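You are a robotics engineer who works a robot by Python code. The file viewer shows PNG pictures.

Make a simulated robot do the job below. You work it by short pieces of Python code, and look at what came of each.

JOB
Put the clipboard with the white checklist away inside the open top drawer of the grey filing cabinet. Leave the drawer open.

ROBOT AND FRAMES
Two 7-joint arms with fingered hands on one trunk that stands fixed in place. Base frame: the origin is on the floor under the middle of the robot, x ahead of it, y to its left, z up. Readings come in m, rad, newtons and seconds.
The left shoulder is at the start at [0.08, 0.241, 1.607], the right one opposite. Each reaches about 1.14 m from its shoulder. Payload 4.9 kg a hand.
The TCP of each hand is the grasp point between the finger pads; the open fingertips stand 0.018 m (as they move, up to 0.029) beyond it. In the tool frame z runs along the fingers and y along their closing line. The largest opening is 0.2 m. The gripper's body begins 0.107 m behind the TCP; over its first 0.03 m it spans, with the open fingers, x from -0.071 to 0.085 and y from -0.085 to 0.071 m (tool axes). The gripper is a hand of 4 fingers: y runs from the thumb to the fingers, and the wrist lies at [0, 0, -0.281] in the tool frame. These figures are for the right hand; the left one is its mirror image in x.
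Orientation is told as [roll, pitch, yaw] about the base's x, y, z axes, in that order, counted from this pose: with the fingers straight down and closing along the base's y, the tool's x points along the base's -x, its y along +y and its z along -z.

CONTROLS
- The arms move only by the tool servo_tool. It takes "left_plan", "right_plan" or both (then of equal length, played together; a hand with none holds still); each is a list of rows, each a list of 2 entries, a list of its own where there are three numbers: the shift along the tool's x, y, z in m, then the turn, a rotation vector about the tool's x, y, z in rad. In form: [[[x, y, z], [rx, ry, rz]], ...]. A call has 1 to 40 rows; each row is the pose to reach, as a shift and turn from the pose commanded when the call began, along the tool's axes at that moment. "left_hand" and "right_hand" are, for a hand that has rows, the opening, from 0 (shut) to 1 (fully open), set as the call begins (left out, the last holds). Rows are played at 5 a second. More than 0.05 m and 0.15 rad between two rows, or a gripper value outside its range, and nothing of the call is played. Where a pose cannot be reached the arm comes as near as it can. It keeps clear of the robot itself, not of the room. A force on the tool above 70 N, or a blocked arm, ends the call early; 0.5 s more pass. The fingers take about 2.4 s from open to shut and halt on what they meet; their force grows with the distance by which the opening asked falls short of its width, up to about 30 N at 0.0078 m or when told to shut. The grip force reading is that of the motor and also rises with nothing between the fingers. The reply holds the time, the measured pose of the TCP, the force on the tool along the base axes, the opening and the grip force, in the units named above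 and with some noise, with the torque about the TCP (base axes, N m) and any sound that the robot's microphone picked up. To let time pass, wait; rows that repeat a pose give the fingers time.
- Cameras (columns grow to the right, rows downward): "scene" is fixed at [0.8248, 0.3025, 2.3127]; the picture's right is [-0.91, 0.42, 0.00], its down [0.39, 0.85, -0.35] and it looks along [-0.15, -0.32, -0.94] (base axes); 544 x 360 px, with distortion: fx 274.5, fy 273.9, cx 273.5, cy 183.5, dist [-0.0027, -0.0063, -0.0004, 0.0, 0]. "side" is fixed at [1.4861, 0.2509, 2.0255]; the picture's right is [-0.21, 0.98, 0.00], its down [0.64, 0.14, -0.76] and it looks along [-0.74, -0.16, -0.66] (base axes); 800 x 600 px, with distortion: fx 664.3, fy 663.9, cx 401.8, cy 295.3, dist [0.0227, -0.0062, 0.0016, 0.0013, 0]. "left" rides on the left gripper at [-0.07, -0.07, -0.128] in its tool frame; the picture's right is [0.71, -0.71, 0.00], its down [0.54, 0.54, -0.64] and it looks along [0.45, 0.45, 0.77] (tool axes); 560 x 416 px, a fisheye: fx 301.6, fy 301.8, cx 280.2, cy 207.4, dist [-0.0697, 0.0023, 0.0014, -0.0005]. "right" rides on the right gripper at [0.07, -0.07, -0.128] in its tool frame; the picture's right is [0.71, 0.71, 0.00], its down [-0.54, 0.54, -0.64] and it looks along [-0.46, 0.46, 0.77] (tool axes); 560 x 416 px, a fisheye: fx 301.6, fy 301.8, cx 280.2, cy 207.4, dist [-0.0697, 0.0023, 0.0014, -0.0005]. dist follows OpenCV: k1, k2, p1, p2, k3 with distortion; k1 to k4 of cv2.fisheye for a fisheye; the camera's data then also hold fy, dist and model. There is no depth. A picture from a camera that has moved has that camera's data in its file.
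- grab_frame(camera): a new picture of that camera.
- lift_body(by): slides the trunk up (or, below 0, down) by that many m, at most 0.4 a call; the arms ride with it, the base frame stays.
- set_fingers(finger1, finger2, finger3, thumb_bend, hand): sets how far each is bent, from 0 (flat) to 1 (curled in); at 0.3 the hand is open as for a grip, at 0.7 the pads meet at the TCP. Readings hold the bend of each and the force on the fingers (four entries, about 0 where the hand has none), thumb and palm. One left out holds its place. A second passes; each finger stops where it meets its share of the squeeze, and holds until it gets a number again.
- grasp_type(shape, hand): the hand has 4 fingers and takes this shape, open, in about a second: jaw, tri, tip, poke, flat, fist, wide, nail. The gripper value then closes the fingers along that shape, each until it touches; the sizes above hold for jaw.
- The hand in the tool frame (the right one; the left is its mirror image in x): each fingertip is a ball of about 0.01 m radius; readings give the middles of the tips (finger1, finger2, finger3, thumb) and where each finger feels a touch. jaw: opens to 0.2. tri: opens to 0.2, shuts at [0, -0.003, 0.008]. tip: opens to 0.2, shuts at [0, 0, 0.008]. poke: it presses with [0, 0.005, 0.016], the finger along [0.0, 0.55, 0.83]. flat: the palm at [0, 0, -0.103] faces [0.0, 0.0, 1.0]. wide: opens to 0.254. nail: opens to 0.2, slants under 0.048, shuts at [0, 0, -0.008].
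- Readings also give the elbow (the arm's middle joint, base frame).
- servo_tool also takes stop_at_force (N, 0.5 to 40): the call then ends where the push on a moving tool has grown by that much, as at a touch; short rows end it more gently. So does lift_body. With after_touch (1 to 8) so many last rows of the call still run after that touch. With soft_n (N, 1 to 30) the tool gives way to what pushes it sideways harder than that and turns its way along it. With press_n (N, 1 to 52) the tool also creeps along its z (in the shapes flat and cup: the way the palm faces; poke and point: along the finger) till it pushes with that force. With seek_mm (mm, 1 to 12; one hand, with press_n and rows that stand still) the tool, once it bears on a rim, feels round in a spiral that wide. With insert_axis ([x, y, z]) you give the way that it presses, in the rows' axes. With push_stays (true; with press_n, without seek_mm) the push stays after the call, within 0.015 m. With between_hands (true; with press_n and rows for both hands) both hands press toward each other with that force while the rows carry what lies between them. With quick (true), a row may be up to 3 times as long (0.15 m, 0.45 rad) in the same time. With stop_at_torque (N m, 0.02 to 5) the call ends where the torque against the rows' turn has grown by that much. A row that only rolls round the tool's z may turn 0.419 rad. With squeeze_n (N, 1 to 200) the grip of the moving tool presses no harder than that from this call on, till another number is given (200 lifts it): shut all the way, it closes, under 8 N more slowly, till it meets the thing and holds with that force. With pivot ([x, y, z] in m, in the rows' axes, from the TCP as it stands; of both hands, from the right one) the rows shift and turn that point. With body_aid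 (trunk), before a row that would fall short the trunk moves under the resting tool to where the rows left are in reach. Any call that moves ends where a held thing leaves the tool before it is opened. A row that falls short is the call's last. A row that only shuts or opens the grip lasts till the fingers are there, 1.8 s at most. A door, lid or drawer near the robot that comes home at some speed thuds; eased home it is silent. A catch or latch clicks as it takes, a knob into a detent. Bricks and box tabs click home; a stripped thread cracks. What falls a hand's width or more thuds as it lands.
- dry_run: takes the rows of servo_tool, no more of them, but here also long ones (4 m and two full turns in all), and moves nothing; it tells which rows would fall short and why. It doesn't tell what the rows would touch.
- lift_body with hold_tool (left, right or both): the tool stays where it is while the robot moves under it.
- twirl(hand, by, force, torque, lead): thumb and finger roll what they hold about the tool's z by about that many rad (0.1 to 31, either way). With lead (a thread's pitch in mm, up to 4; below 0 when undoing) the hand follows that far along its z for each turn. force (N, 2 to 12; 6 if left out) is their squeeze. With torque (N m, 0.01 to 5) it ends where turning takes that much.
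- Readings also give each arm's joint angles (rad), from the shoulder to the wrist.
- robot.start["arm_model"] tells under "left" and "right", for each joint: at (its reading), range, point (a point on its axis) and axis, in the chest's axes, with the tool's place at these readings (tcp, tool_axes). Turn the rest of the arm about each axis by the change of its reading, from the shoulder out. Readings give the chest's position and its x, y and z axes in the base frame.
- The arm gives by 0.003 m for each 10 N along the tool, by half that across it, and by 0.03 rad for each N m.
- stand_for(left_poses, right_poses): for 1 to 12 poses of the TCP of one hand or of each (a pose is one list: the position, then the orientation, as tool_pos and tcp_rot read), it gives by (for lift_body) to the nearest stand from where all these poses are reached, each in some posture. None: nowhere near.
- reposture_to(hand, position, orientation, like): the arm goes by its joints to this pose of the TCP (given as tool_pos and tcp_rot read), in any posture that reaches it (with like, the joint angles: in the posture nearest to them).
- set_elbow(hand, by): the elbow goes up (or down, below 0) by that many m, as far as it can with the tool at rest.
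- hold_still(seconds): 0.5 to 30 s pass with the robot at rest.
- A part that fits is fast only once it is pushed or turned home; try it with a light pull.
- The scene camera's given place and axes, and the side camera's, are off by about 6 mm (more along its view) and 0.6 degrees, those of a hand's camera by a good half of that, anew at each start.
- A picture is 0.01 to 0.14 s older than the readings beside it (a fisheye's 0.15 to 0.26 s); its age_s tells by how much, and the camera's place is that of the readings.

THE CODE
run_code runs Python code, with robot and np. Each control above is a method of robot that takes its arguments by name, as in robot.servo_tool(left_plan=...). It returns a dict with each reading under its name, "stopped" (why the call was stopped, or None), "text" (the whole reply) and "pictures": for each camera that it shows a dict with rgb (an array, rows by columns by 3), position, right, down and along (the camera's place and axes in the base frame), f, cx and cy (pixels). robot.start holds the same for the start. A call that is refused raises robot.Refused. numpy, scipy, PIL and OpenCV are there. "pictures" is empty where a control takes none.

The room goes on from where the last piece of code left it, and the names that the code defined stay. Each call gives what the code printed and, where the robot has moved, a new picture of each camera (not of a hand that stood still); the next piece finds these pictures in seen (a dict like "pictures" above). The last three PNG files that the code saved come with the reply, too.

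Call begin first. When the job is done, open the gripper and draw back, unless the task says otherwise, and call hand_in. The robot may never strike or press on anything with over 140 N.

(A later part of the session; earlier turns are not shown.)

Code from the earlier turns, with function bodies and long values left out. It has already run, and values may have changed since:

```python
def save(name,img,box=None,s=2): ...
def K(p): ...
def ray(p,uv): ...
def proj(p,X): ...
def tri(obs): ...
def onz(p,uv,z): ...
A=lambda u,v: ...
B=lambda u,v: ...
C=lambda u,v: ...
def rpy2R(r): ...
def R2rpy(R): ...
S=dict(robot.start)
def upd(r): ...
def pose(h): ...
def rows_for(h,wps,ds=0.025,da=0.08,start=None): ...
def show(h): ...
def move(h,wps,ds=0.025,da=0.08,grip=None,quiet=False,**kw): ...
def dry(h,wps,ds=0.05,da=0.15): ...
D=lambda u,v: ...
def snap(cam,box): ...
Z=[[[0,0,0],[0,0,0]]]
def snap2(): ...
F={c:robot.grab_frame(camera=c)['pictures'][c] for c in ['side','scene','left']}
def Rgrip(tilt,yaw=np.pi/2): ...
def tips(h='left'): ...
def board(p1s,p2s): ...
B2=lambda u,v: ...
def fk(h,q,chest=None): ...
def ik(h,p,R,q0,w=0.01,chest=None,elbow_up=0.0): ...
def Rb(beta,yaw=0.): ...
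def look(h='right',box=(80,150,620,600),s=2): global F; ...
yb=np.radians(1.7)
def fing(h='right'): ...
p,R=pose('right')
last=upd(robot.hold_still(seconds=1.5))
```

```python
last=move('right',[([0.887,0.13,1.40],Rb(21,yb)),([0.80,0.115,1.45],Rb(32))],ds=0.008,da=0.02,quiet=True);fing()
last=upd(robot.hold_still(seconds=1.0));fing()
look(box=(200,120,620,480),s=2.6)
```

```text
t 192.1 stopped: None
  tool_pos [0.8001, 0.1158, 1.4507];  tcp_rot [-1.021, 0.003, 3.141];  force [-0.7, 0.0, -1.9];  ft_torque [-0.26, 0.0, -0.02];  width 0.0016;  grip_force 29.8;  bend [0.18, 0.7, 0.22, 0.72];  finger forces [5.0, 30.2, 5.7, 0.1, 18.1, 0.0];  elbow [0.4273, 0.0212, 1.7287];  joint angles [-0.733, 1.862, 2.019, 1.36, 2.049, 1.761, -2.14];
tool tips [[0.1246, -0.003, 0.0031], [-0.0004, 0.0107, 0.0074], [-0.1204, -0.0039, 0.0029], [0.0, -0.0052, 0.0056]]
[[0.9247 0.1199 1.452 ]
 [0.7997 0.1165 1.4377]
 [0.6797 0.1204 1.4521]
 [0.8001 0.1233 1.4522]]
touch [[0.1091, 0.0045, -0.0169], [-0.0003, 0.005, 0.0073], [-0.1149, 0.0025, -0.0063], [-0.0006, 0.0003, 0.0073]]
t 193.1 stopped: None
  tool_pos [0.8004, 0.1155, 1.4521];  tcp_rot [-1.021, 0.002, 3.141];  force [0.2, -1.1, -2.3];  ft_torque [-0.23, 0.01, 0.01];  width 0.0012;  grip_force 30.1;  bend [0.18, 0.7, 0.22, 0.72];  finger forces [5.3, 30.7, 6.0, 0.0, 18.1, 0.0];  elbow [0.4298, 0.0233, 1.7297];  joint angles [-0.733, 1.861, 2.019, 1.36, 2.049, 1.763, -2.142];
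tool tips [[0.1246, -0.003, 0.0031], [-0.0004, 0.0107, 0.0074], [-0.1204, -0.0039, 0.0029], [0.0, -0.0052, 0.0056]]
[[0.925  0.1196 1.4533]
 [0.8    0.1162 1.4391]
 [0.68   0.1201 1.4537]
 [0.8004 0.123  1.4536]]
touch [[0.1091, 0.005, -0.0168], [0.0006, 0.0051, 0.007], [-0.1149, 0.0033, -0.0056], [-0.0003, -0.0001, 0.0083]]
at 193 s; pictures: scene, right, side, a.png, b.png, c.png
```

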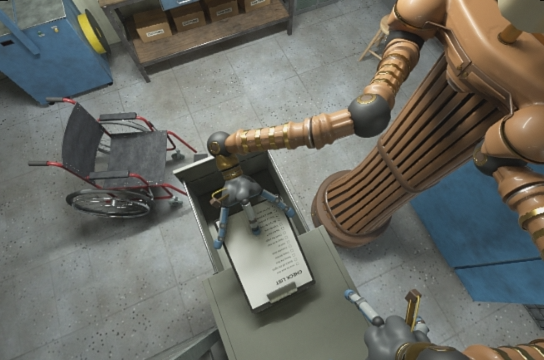

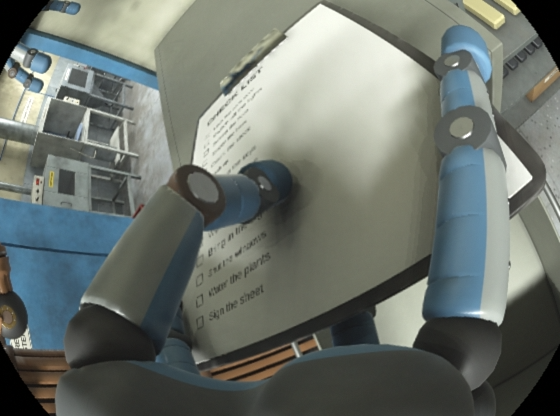

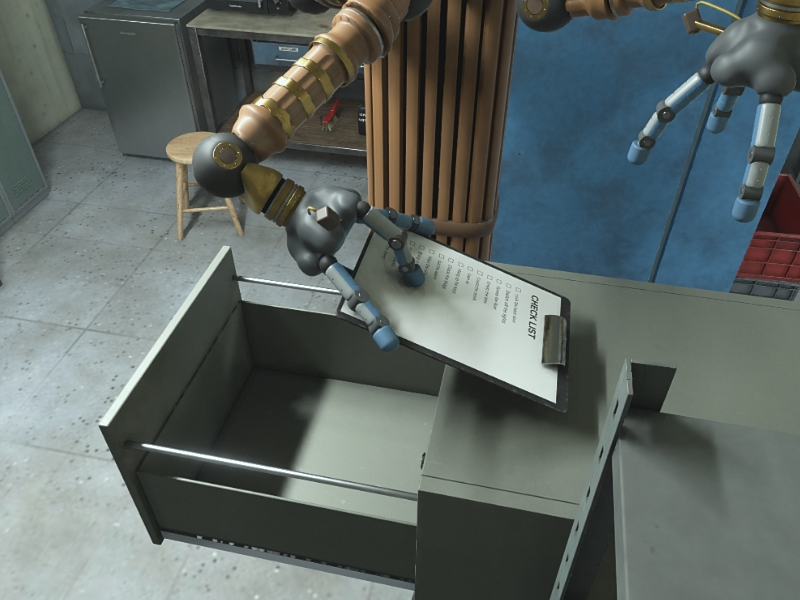

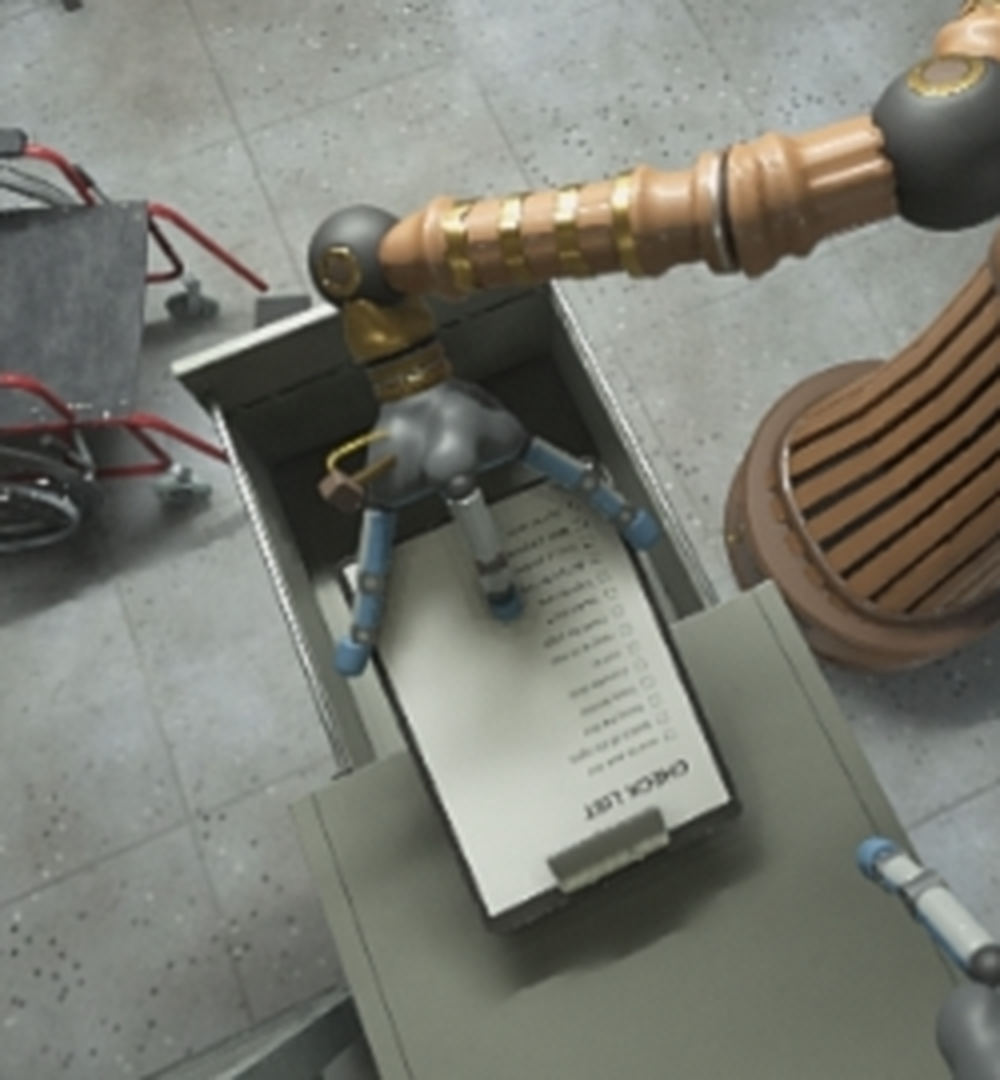

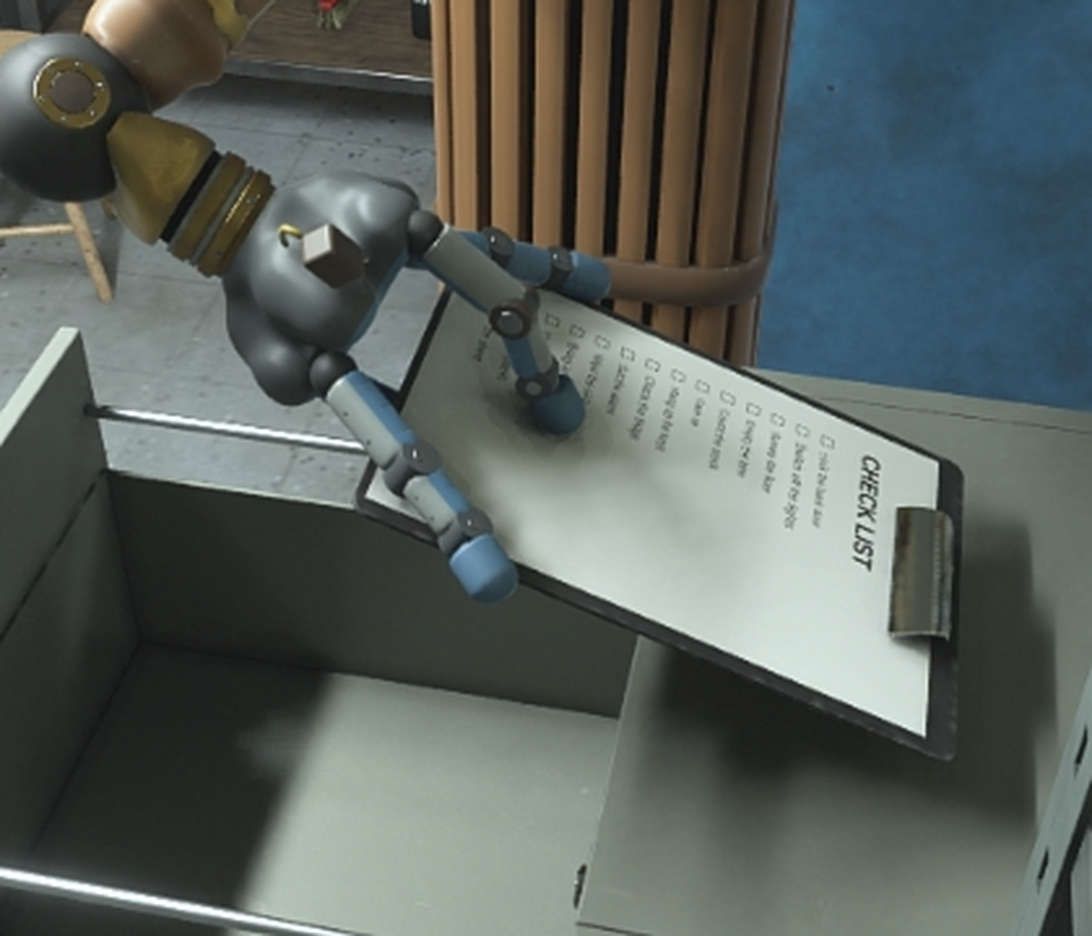

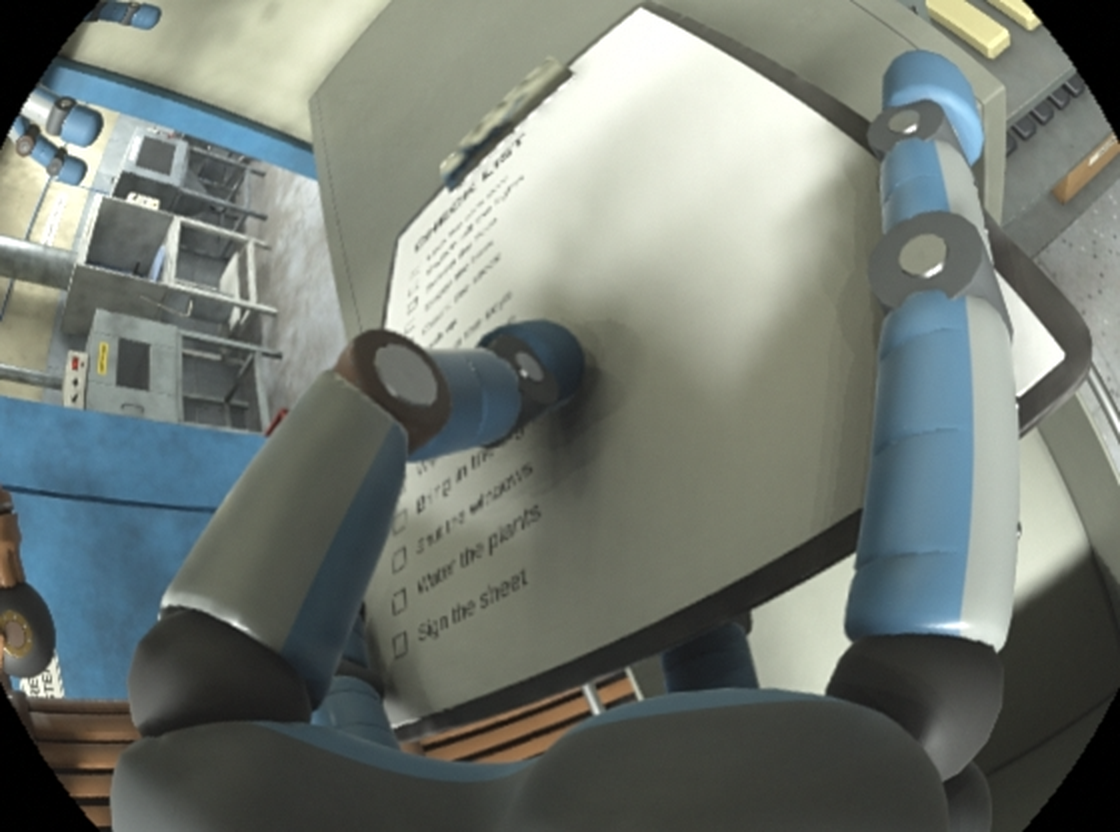

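```python
A2=lambda u,v:(130+u/4-.5,80+v/4-.5)
B3=lambda u,v:(200+u/2.6-.5,120+v/2.6-.5)
p,R=pose('right')
cs={}
for n,obs in dict(p3=[(F['scene'],A2(732,799)),(F['side'],B3(938,461)),(F['right'],D(398,240))],
                  p4=[(F['scene'],A2(492,917)),(F['side'],B3(925,738)),(F['right'],D(642,7))],
                  p2=[(F['scene'],A2(345,569)),(F['side'],B3(366,495)),(F['right'],D(1064,354))]).items():
    X,e=tri(obs); cs[n]=R.T@(X-p); print(n,X,np.round(e,4),'tool',cs[n])
dv=cs['p4']-cs['p2']; dv/=np.linalg.norm(dv); print(dv,'delta',np.degrees(np.arctan2(-dv[1],dv[2])))
far_t=(cs['p3']+cs['p4'])/2+dv*0.016; print('far edge in tool',far_t)
for pnt,b in [([0.80,-0.06,1.46],45),([0.80,-0.065,1.36],45),([0.80,-0.02,1.27],45),([0.80,0.035,1.16],45)]:
    print(pnt,b,'far edge',np.array(pnt)+Rb(b)@far_t,'wrist',np.array(pnt)+Rb(b)@[0,0,-0.281])
```

```text
p3 [0.696  0.3303 1.366 ] [0.0053 0.0024 0.0039] tool [-0.1047 -0.039   0.2279]
p4 [0.9087 0.33   1.3663] [0.0038 0.0023 0.0023] tool [ 0.108  -0.0388  0.2279]
p2 [0.9064 0.0506 1.4717] [0.0029 0.0012 0.0022] tool [ 0.1061  0.0173 -0.0654]
[ 0.0066 -0.1879  0.9822] delta 10.83021104829345
far edge in tool [ 0.0018 -0.0419  0.2436]
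[0.8, -0.06, 1.46] 45 far edge [0.8018 0.1419 1.3174] wrist [ 0.8    -0.2587  1.6587]
[0.8, -0.065, 1.36] 45 far edge [0.8018 0.1369 1.2174] wrist [ 0.8    -0.2637  1.5587]
[0.8, -0.02, 1.27] 45 far edge [0.8018 0.1819 1.1274] wrist [ 0.8    -0.2187  1.4687]
[0.8, 0.035, 1.16] 45 far edge [0.8018 0.2369 1.0174] wrist [ 0.8    -0.1637  1.3587]
at 193 s; pictures: none, as the robot has not moved
```

```python
last=move('right',[([0.80,0.10,1.48],Rb(34)),([0.80,-0.065,1.49],Rb(38))],ds=0.012,da=0.02,quiet=True);fing()
if not S['stopped']:
    last=move('right',[([0.80,-0.065,1.36],Rb(42))],ds=0.005,da=0.02,quiet=True,stop_at_force=3);fing()
look(box=(80,120,620,560),s=2)
```

```text
t 197.0 stopped: None
  tool_pos [0.8015, -0.0651, 1.4901];  tcp_rot [-0.902, 0.0, 3.141];  force [-0.6, -0.5, -1.7];  ft_torque [-0.24, 0.02, 0.04];  width 0.0017;  grip_force 29.8;  bend [0.18, 0.7, 0.22, 0.72];  finger forces [5.4, 31.4, 6.1, 0.1, 18.7, 0.1];  elbow [0.4619, -0.0544, 1.7645];  joint angles [-0.545, 1.93, 1.941, 1.384, 1.819, 1.902, -2.262];
tool tips [[0.1254, -0.0051, 0.0026], [-0.0004, 0.0103, 0.0079], [-0.1212, -0.0057, 0.0024], [0.0, -0.0052, 0.0056]]
[[ 0.9269 -0.06    1.4925]
 [ 0.8011 -0.0653  1.4771]
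 [ 0.6803 -0.0596  1.4931]
 [ 0.8015 -0.0575  1.4907]]
touch [[0.1094, 0.0051, -0.0178], [0.0001, 0.0043, 0.0061], [-0.1145, 0.003, -0.0063], [-0.0001, 0.0002, 0.0069]]
t 202.9 stopped: None
  tool_pos [0.7985, -0.0646, 1.3586];  tcp_rot [-0.837, -0.002, -3.139];  force [-0.3, 0.3, -2.1];  ft_torque [-0.2, 0.01, -0.01];  width 0.0018;  grip_force 30.2;  bend [0.18, 0.7, 0.22, 0.72];  finger forces [5.7, 31.8, 6.4, 0.0, 18.5, 0.0];  elbow [0.4769, -0.0459, 1.6894];  joint angles [-0.543, 1.77, 2.0, 1.382, 1.876, 1.798, -2.361];
tool tips [[0.1254, -0.0051, 0.0026], [-0.0004, 0.0103, 0.0079], [-0.1212, -0.0051, 0.0049], [0.0, -0.0052, 0.0056]]
[[ 0.9239 -0.0589  1.3604]
 [ 0.7981 -0.0656  1.3457]
 [ 0.6773 -0.0579  1.3593]
 [ 0.7985 -0.057   1.3587]]
touch [[0.1084, 0.0057, -0.0165], [-0.0001, 0.004, 0.0063], [-0.1144, 0.0031, -0.0057], [-0.0003, 0.0002, 0.0071]]
at 203 s; pictures: scene, right, side, a.png, b.png, c.png
```

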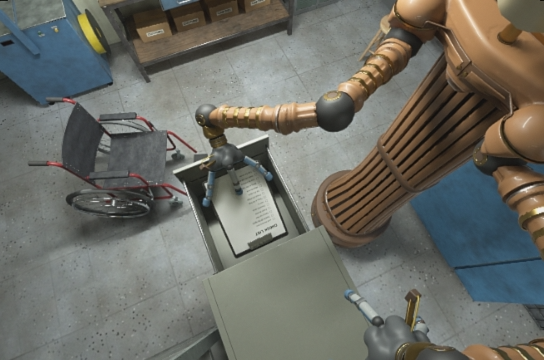

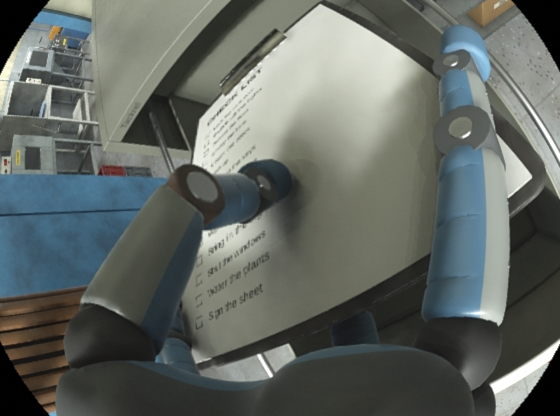

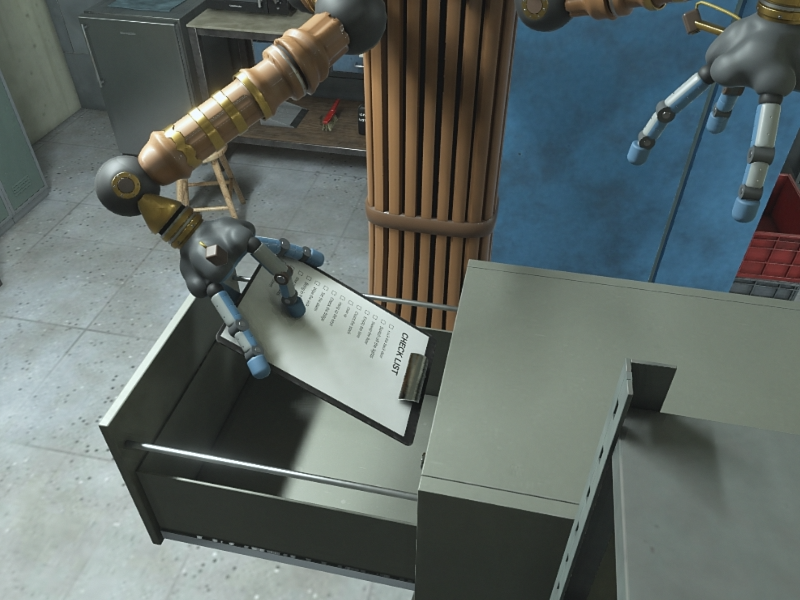

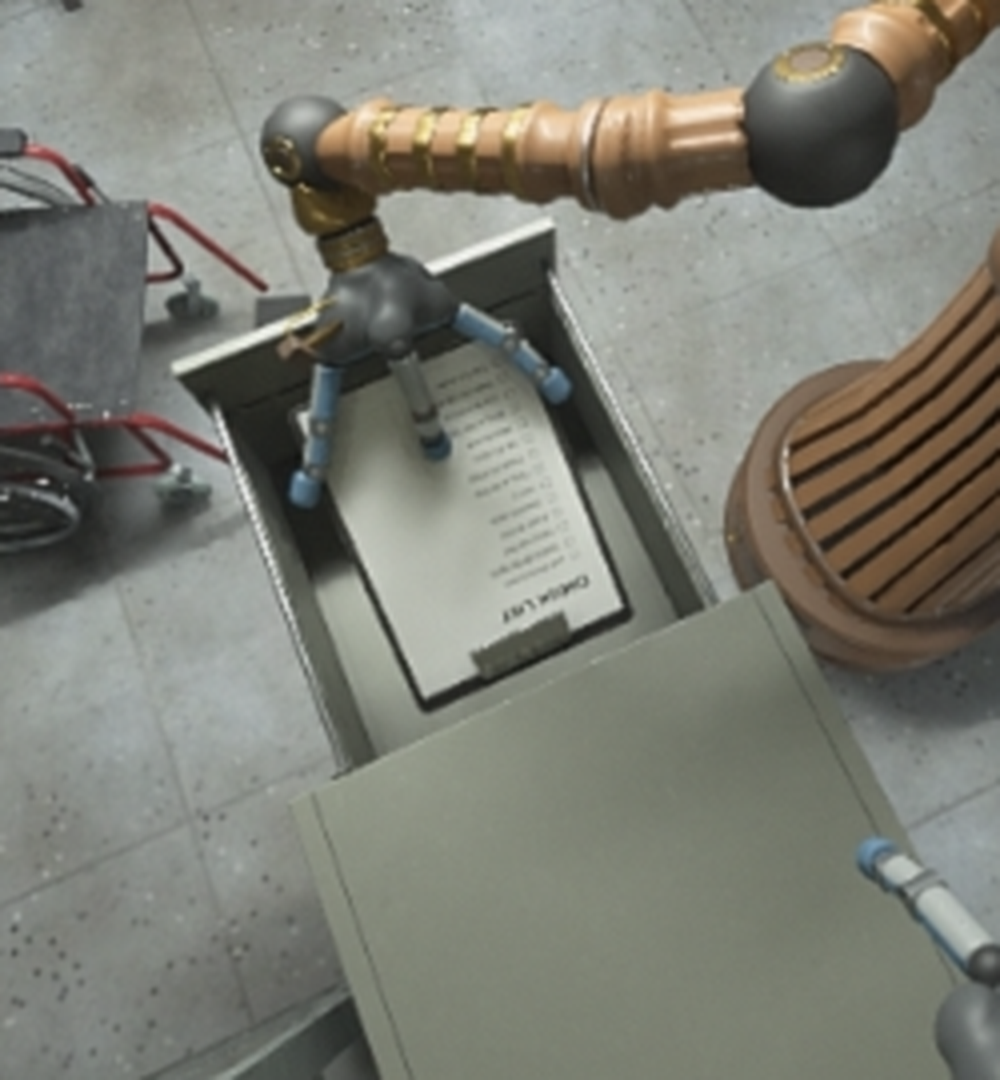

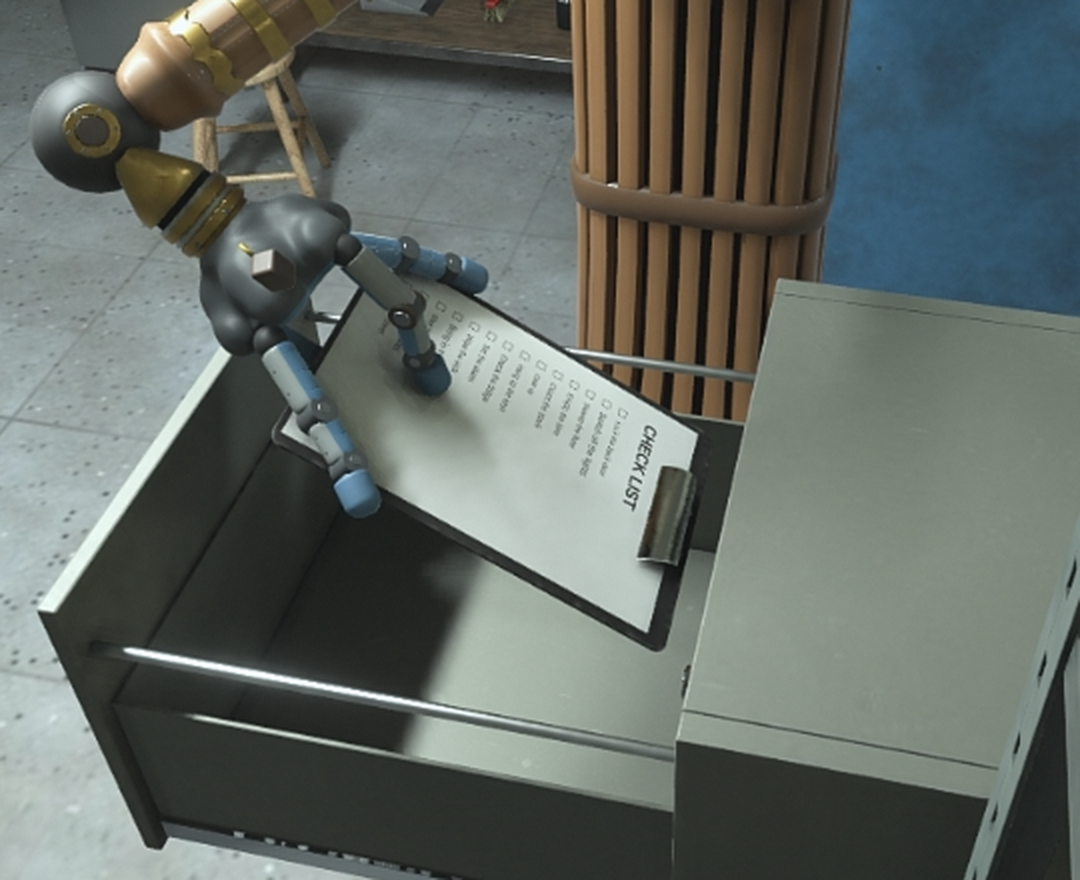

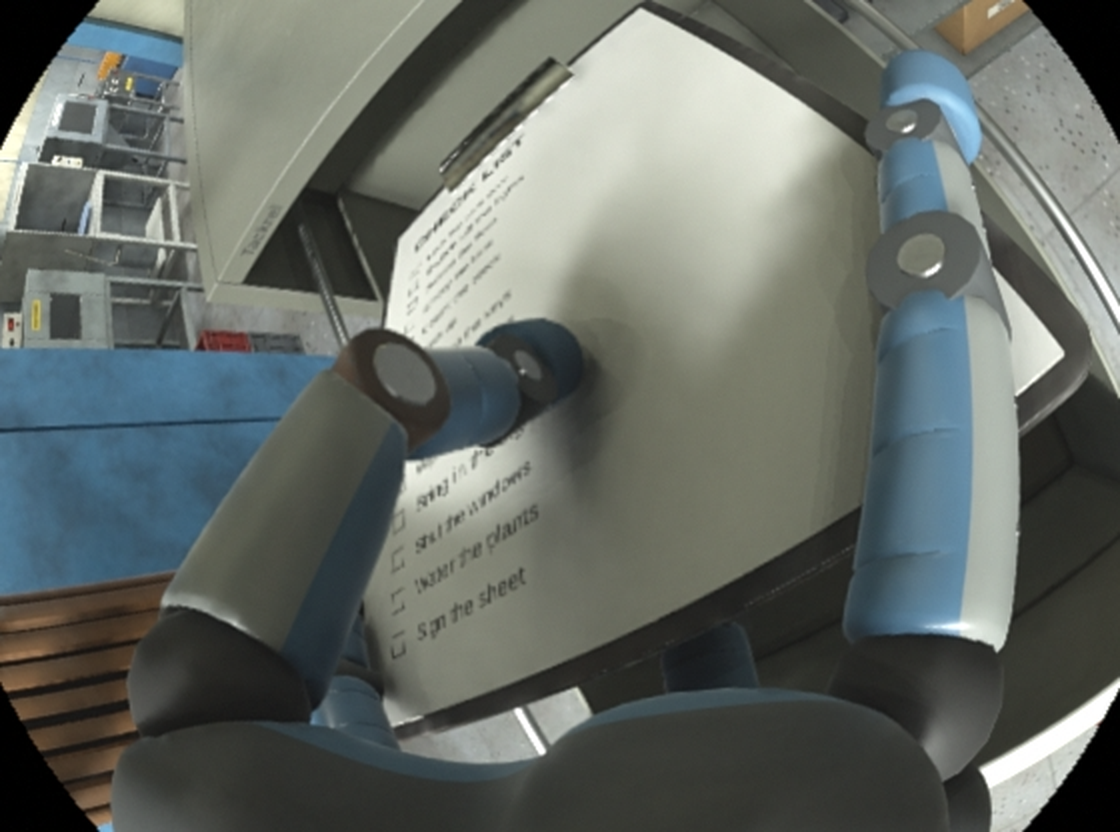

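```python
last=move('right',[([0.80,-0.005,1.28],Rb(42)),([0.80,0.04,1.20],Rb(42))],ds=0.01,quiet=True);show('right')
if not S['stopped']:
    last=move('right',[([0.80,0.044,1.15],Rb(42))],ds=0.005,quiet=True,stop_at_force=3);show('right')
if not S['stopped']:
    last=move('right',[([0.80,0.041,1.115],Rb(42))],ds=0.002,quiet=True,stop_at_force=3);fing()
look(box=(80,200,520,600),s=2.4)
```

```text
t 207.4 stopped: None
  tool_pos [0.801, 0.0398, 1.2017];  tcp_rot [-0.84, -0.001, 3.139];  force [0.1, -0.3, -2.7];  ft_torque [-0.2, -0.01, 0.02];  width 0.0017;  grip_force 29.6;  bend [0.18, 0.7, 0.22, 0.72];  finger forces [5.9, 32.0, 6.6, 0.0, 18.5, 0.1];  elbow [0.4666, -0.0135, 1.5991];  joint angles [-0.606, 1.573, 2.147, 1.23, 2.04, 1.569, -2.334];
t 210.1 stopped: None
  tool_pos [0.7991, 0.0437, 1.1491];  tcp_rot [-0.84, -0.001, 3.139];  force [-0.1, -0.3, -2.9];  ft_torque [-0.24, 0.02, -0.02];  width 0.0017;  grip_force 30.3;  bend [0.18, 0.7, 0.22, 0.72];  finger forces [5.9, 32.0, 6.6, 0.0, 18.4, 0.0];  elbow [0.4693, -0.0249, 1.5627];  joint angles [-0.579, 1.494, 2.176, 1.147, 2.075, 1.518, -2.339];
t 214.0 stopped: None
  tool_pos [0.7999, 0.0422, 1.1145];  tcp_rot [-0.84, 0.0, -3.133];  force [-0.8, 0.8, -1.0];  ft_torque [-0.04, -0.05, 0.02];  width 0.0012;  grip_force 29.8;  bend [0.18, 0.7, 0.22, 0.71];  finger forces [4.4, 32.1, 5.0, 0.1, 22.4, 0.0];  elbow [0.4736, -0.04, 1.5352];  joint angles [-0.548, 1.435, 2.19, 1.066, 2.089, 1.489, -2.34];
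tool tips [[0.1254, -0.0051, 0.0026], [0.0003, 0.01, 0.0068], [-0.1212, -0.0051, 0.0049], [0.0006, -0.0068, 0.0066]]
[[0.9252 0.0486 1.1166]
 [0.8002 0.0406 1.1025]
 [0.6786 0.0482 1.115 ]
 [0.8004 0.0517 1.1152]]
touch [[0.1092, 0.0058, -0.0177], [0.0, 0.0051, 0.0052], [-0.1146, 0.0019, -0.002], [0.0005, -0.0016, 0.0084]]
at 214 s; pictures: scene, right, side, a.png, b.png, c.png
```

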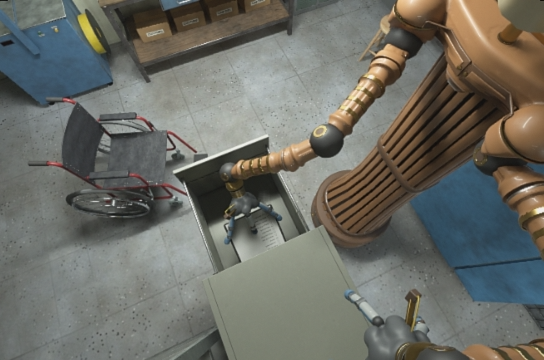

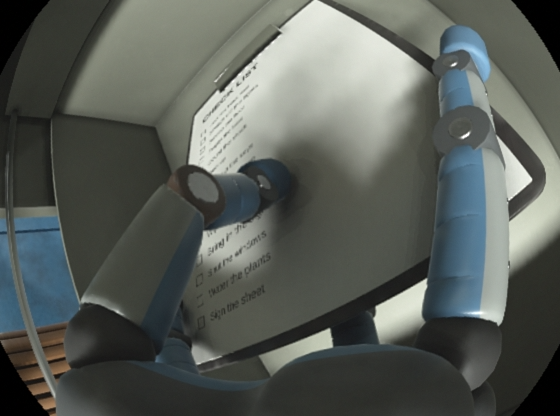

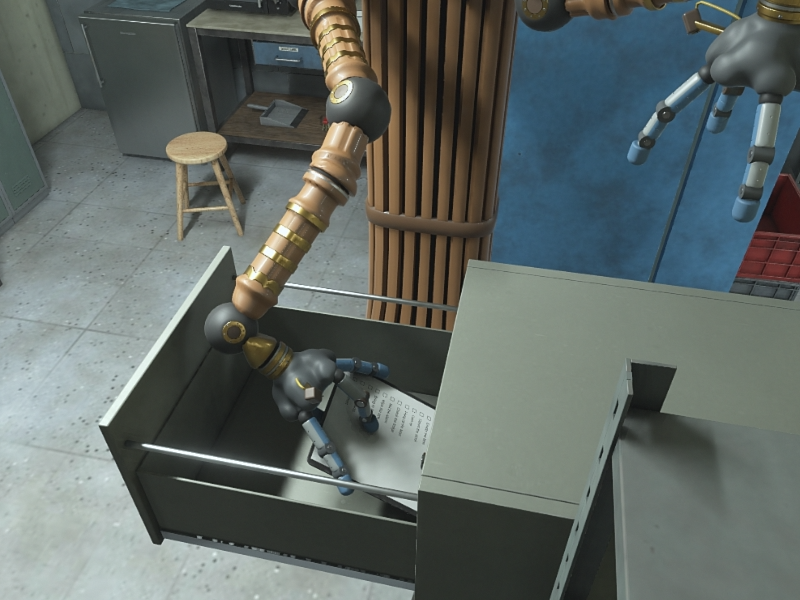

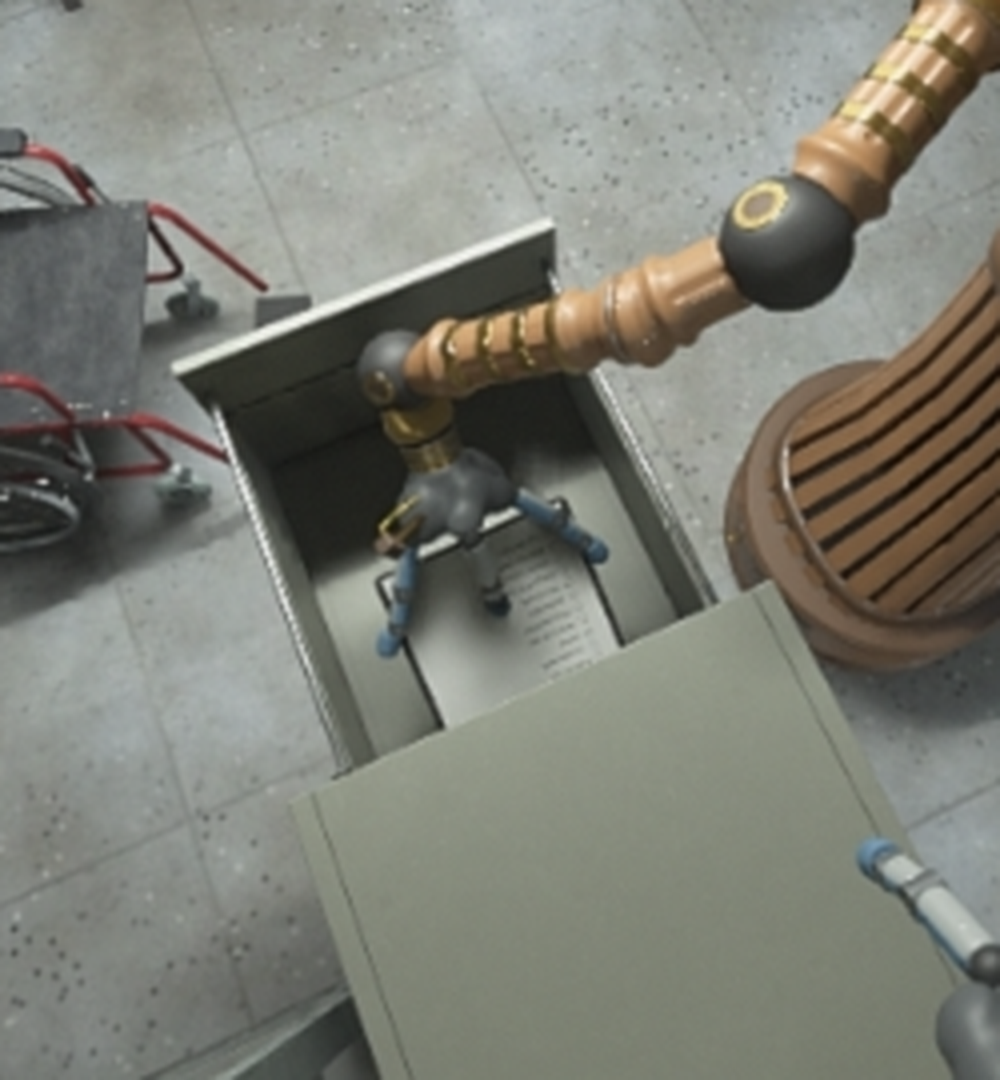

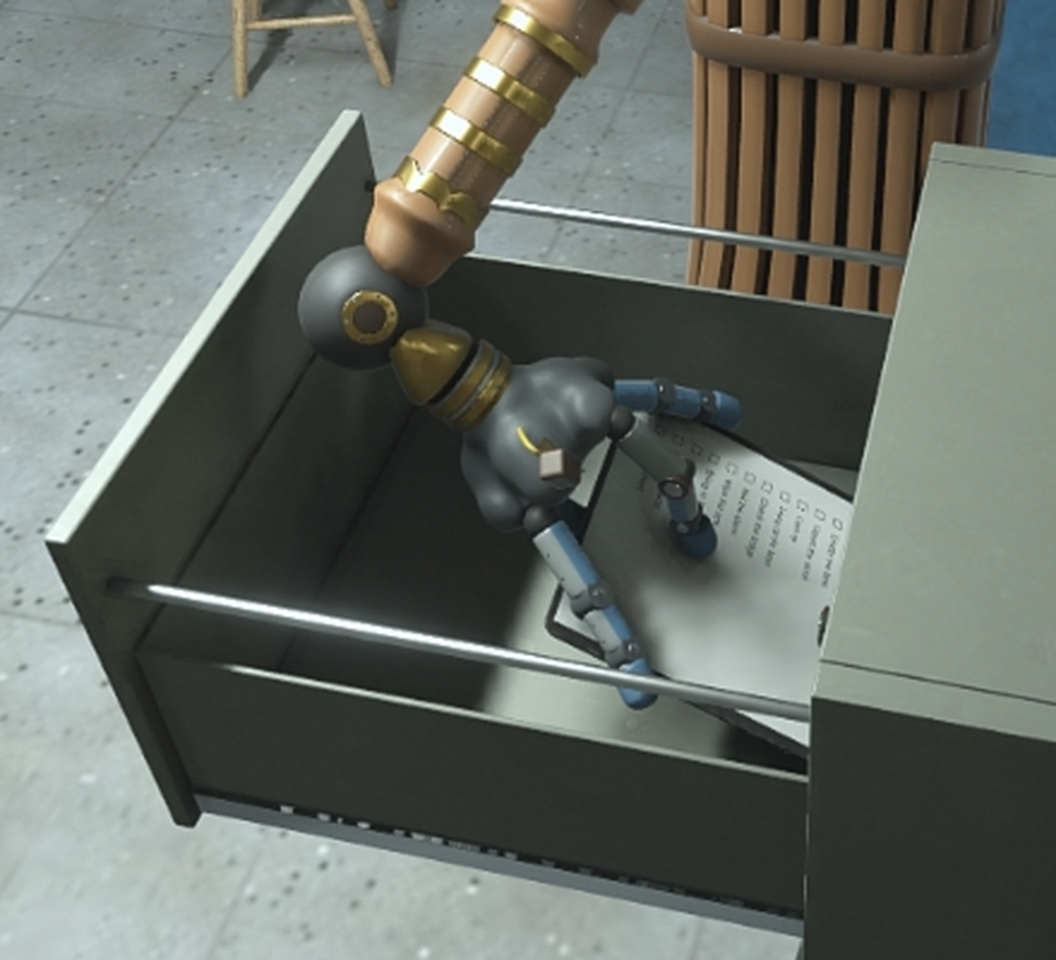

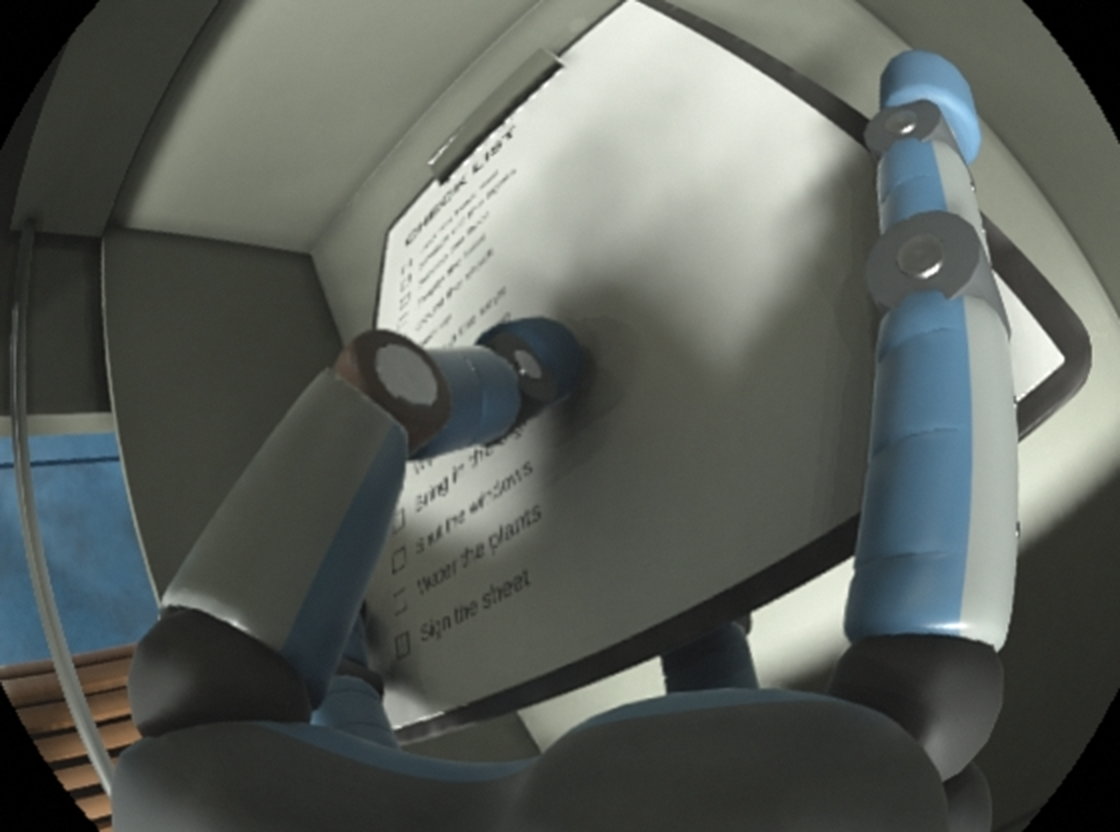

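```python
def arc(ang,yf=0.257,L=0.247): a=np.radians(ang); return [0.80,yf-L*np.cos(a),0.993+L*np.sin(a)]
last=move('right',[(arc(24),Rb(43.5)),(arc(17),Rb(45))],ds=0.003,quiet=True,stop_at_force=6);fing()
look(box=(80,200,520,600),s=2.4)
```

```text
t 218.3 stopped: None
  tool_pos [0.8, 0.0203, 1.0664];  tcp_rot [-0.793, 0.003, 3.14];  force [-0.3, 0.1, 0.6];  ft_torque [0.64, 0.18, 0.03];  width 0.0012;  grip_force 30.0;  bend [0.18, 0.7, 0.22, 0.71];  finger forces [1.2, 39.6, 4.0, 0.1, 37.7, 0.0];  elbow [0.4748, -0.0622, 1.5025];  joint angles [-0.508, 1.361, 2.185, 0.983, 2.094, 1.428, -2.335];
tool tips [[0.1242, -0.0009, 0.0036], [-0.0005, 0.0106, 0.0075], [-0.1208, -0.0028, 0.0046], [0.0006, -0.0068, 0.0066]]
[[0.9242 0.0233 1.0649]
 [0.7995 0.0182 1.0536]
 [0.6792 0.0257 1.0648]
 [0.8006 0.0298 1.0666]]
touch [[0.1127, 0.0047, -0.0023], [0.0, 0.0058, 0.0053], [-0.1146, 0.0009, 0.0051], [-0.0001, -0.0024, 0.0096]]
at 218 s; pictures: scene, right, side, a.png, b.png, c.png
```

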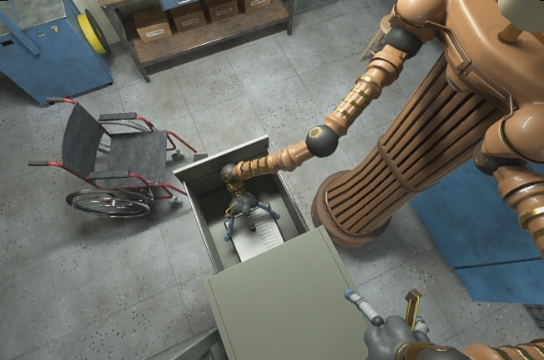

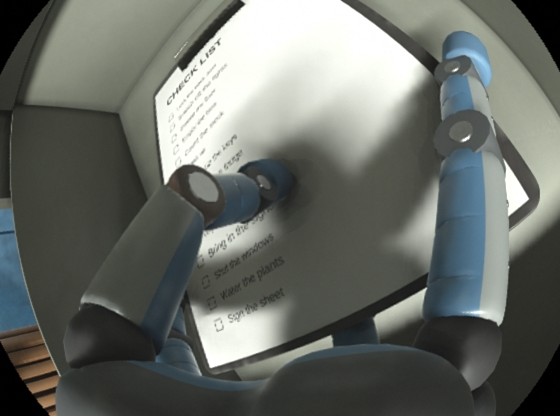

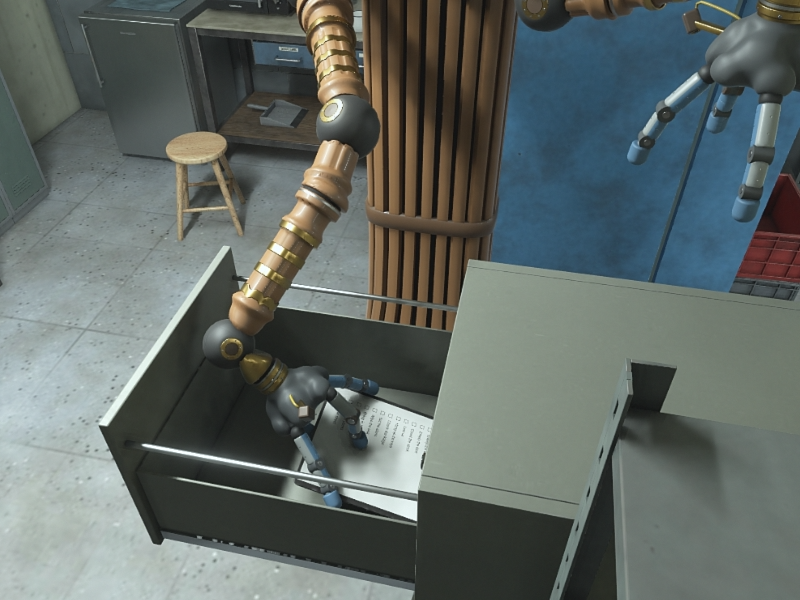

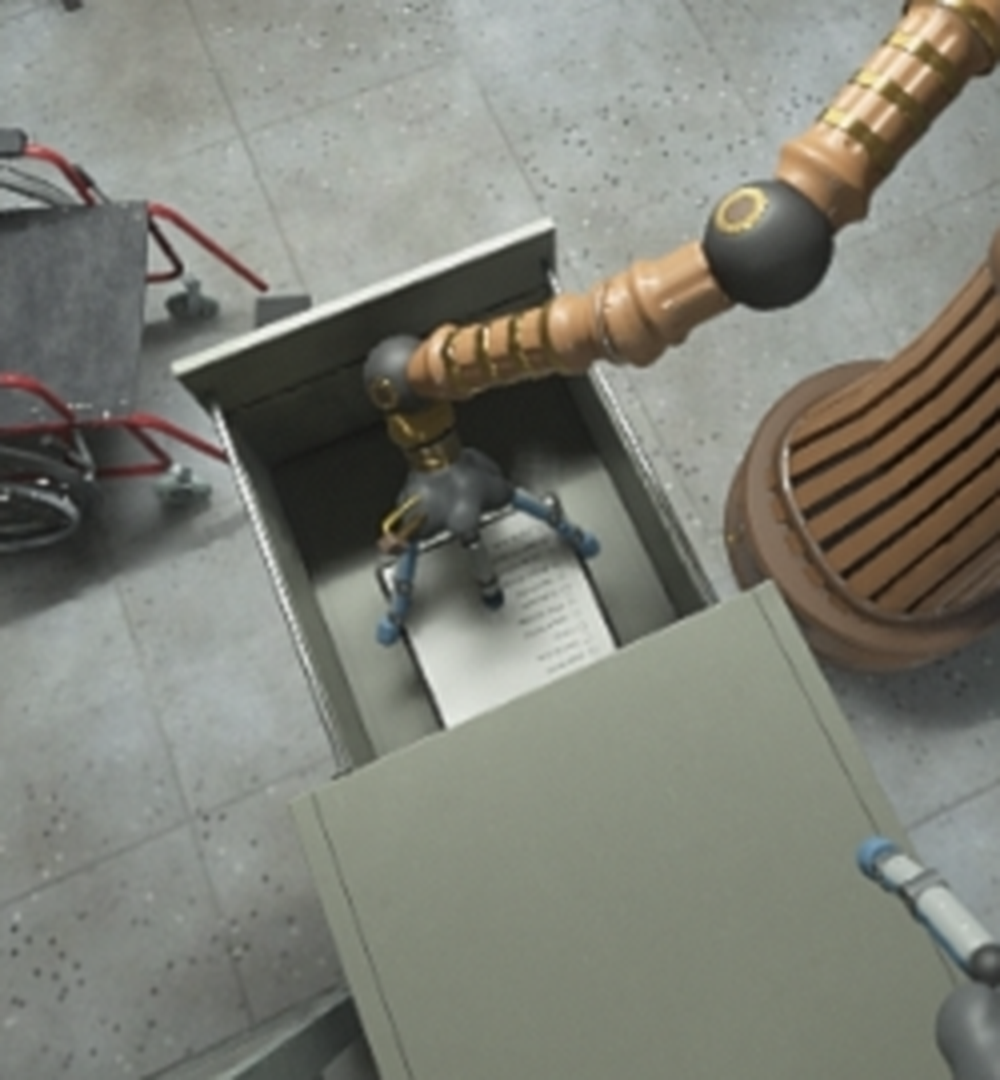

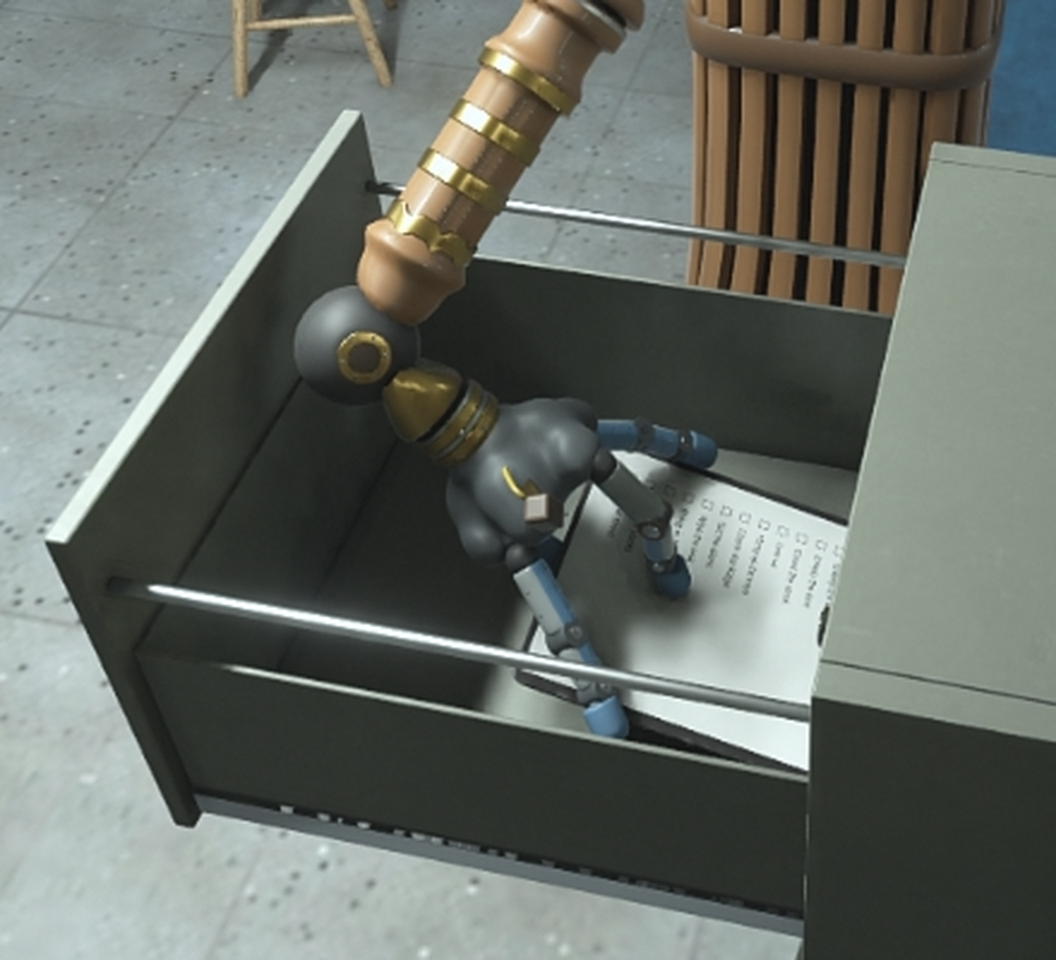

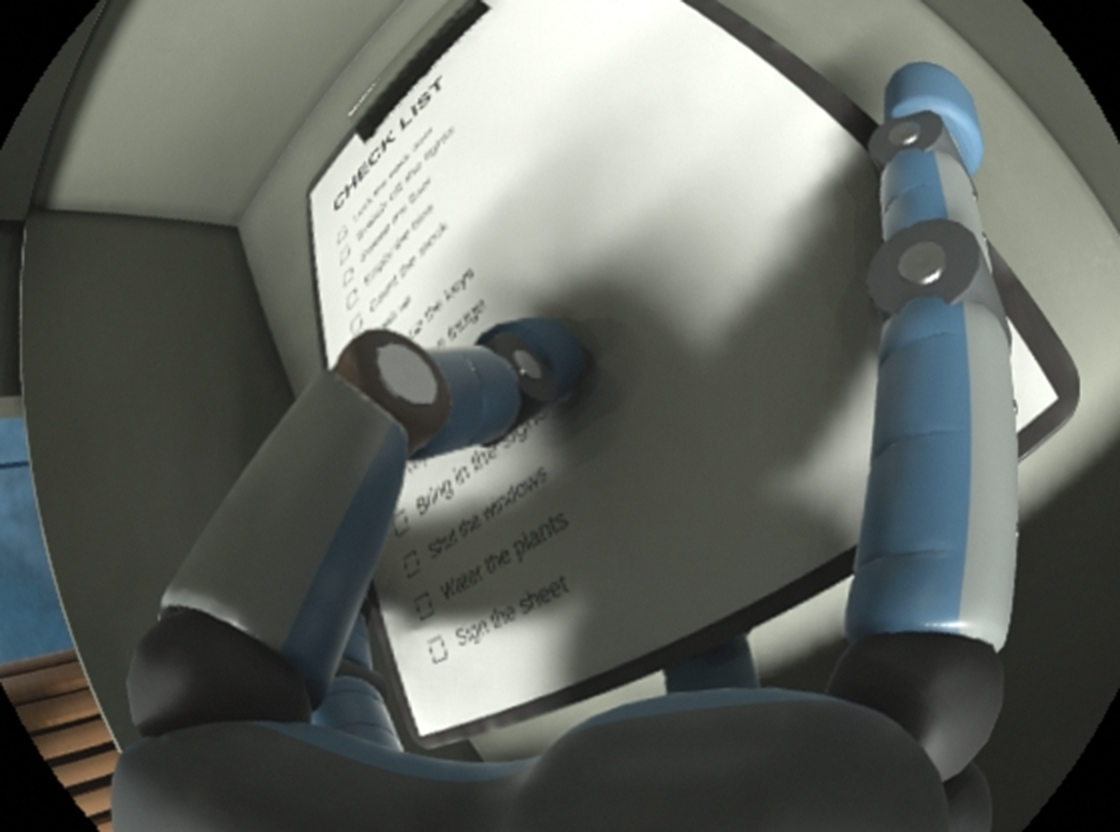

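```python
last=upd(robot.set_fingers(finger1=0.05,finger3=0.05,finger2=0.69,thumb_bend=0.5,hand='right'));fing()
last=upd(robot.hold_still(seconds=0.8));fing()
look(box=(80,200,520,600),s=2.4)
```

```text
t 219.6 stopped: None
  tool_pos [0.7998, 0.0193, 1.066];  tcp_rot [-0.779, 0.004, 3.139];  force [-0.6, 0.5, -1.1];  ft_torque [0.03, -0.03, -0.01];  width 0.1334;  grip_force 0.2;  bend [0.1, 0.71, 0.05, 0.51];  finger forces [0.1, 1.3, 0.0, 0.0, 0.0, 0.0];  elbow [0.4735, -0.0585, 1.5044];  joint angles [-0.515, 1.363, 2.18, 0.991, 2.091, 1.421, -2.335];
tool tips [[0.1364, -0.0003, -0.0048], [-0.0005, 0.0079, 0.0068], [-0.139, -0.001, -0.0088], [0.0001, -0.0557, 0.0088]]
[[0.9362 0.0158 1.0702]
 [0.7993 0.0185 1.0556]
 [0.6608 0.0142 1.0724]
 [0.7999 0.0651 1.0989]]
touch [None, [-0.0012, 0.0001, 0.0034], None, None]
t 220.5 stopped: None
  tool_pos [0.7998, 0.0192, 1.0664];  tcp_rot [-0.781, 0.004, 3.14];  force [0.8, 0.4, -1.6];  ft_torque [0.05, 0.05, 0.01];  width 0.1363;  grip_force 0.2;  bend [0.0, 0.67, 0.05, 0.51];  finger forces [0.0, 1.1, 0.1, 0.1, 0.0, 0.0];  elbow [0.4733, -0.0585, 1.5061];  joint angles [-0.515, 1.363, 2.18, 0.991, 2.093, 1.422, -2.335];
tool tips [[0.1392, -0.0016, -0.0067], [0.0031, 0.0152, 0.0089], [-0.139, -0.001, -0.0088], [0.0002, -0.0593, 0.0086]]
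[[0.939  0.0154 1.0728]
 [0.803  0.0147 1.0494]
 [0.6608 0.0139 1.0728]
 [0.7999 0.0674 1.102 ]]
touch [None, [0.0012, 0.0426, -0.0586], None, None]
at 221 s; pictures: scene, right, side, a.png, b.png, c.png
```

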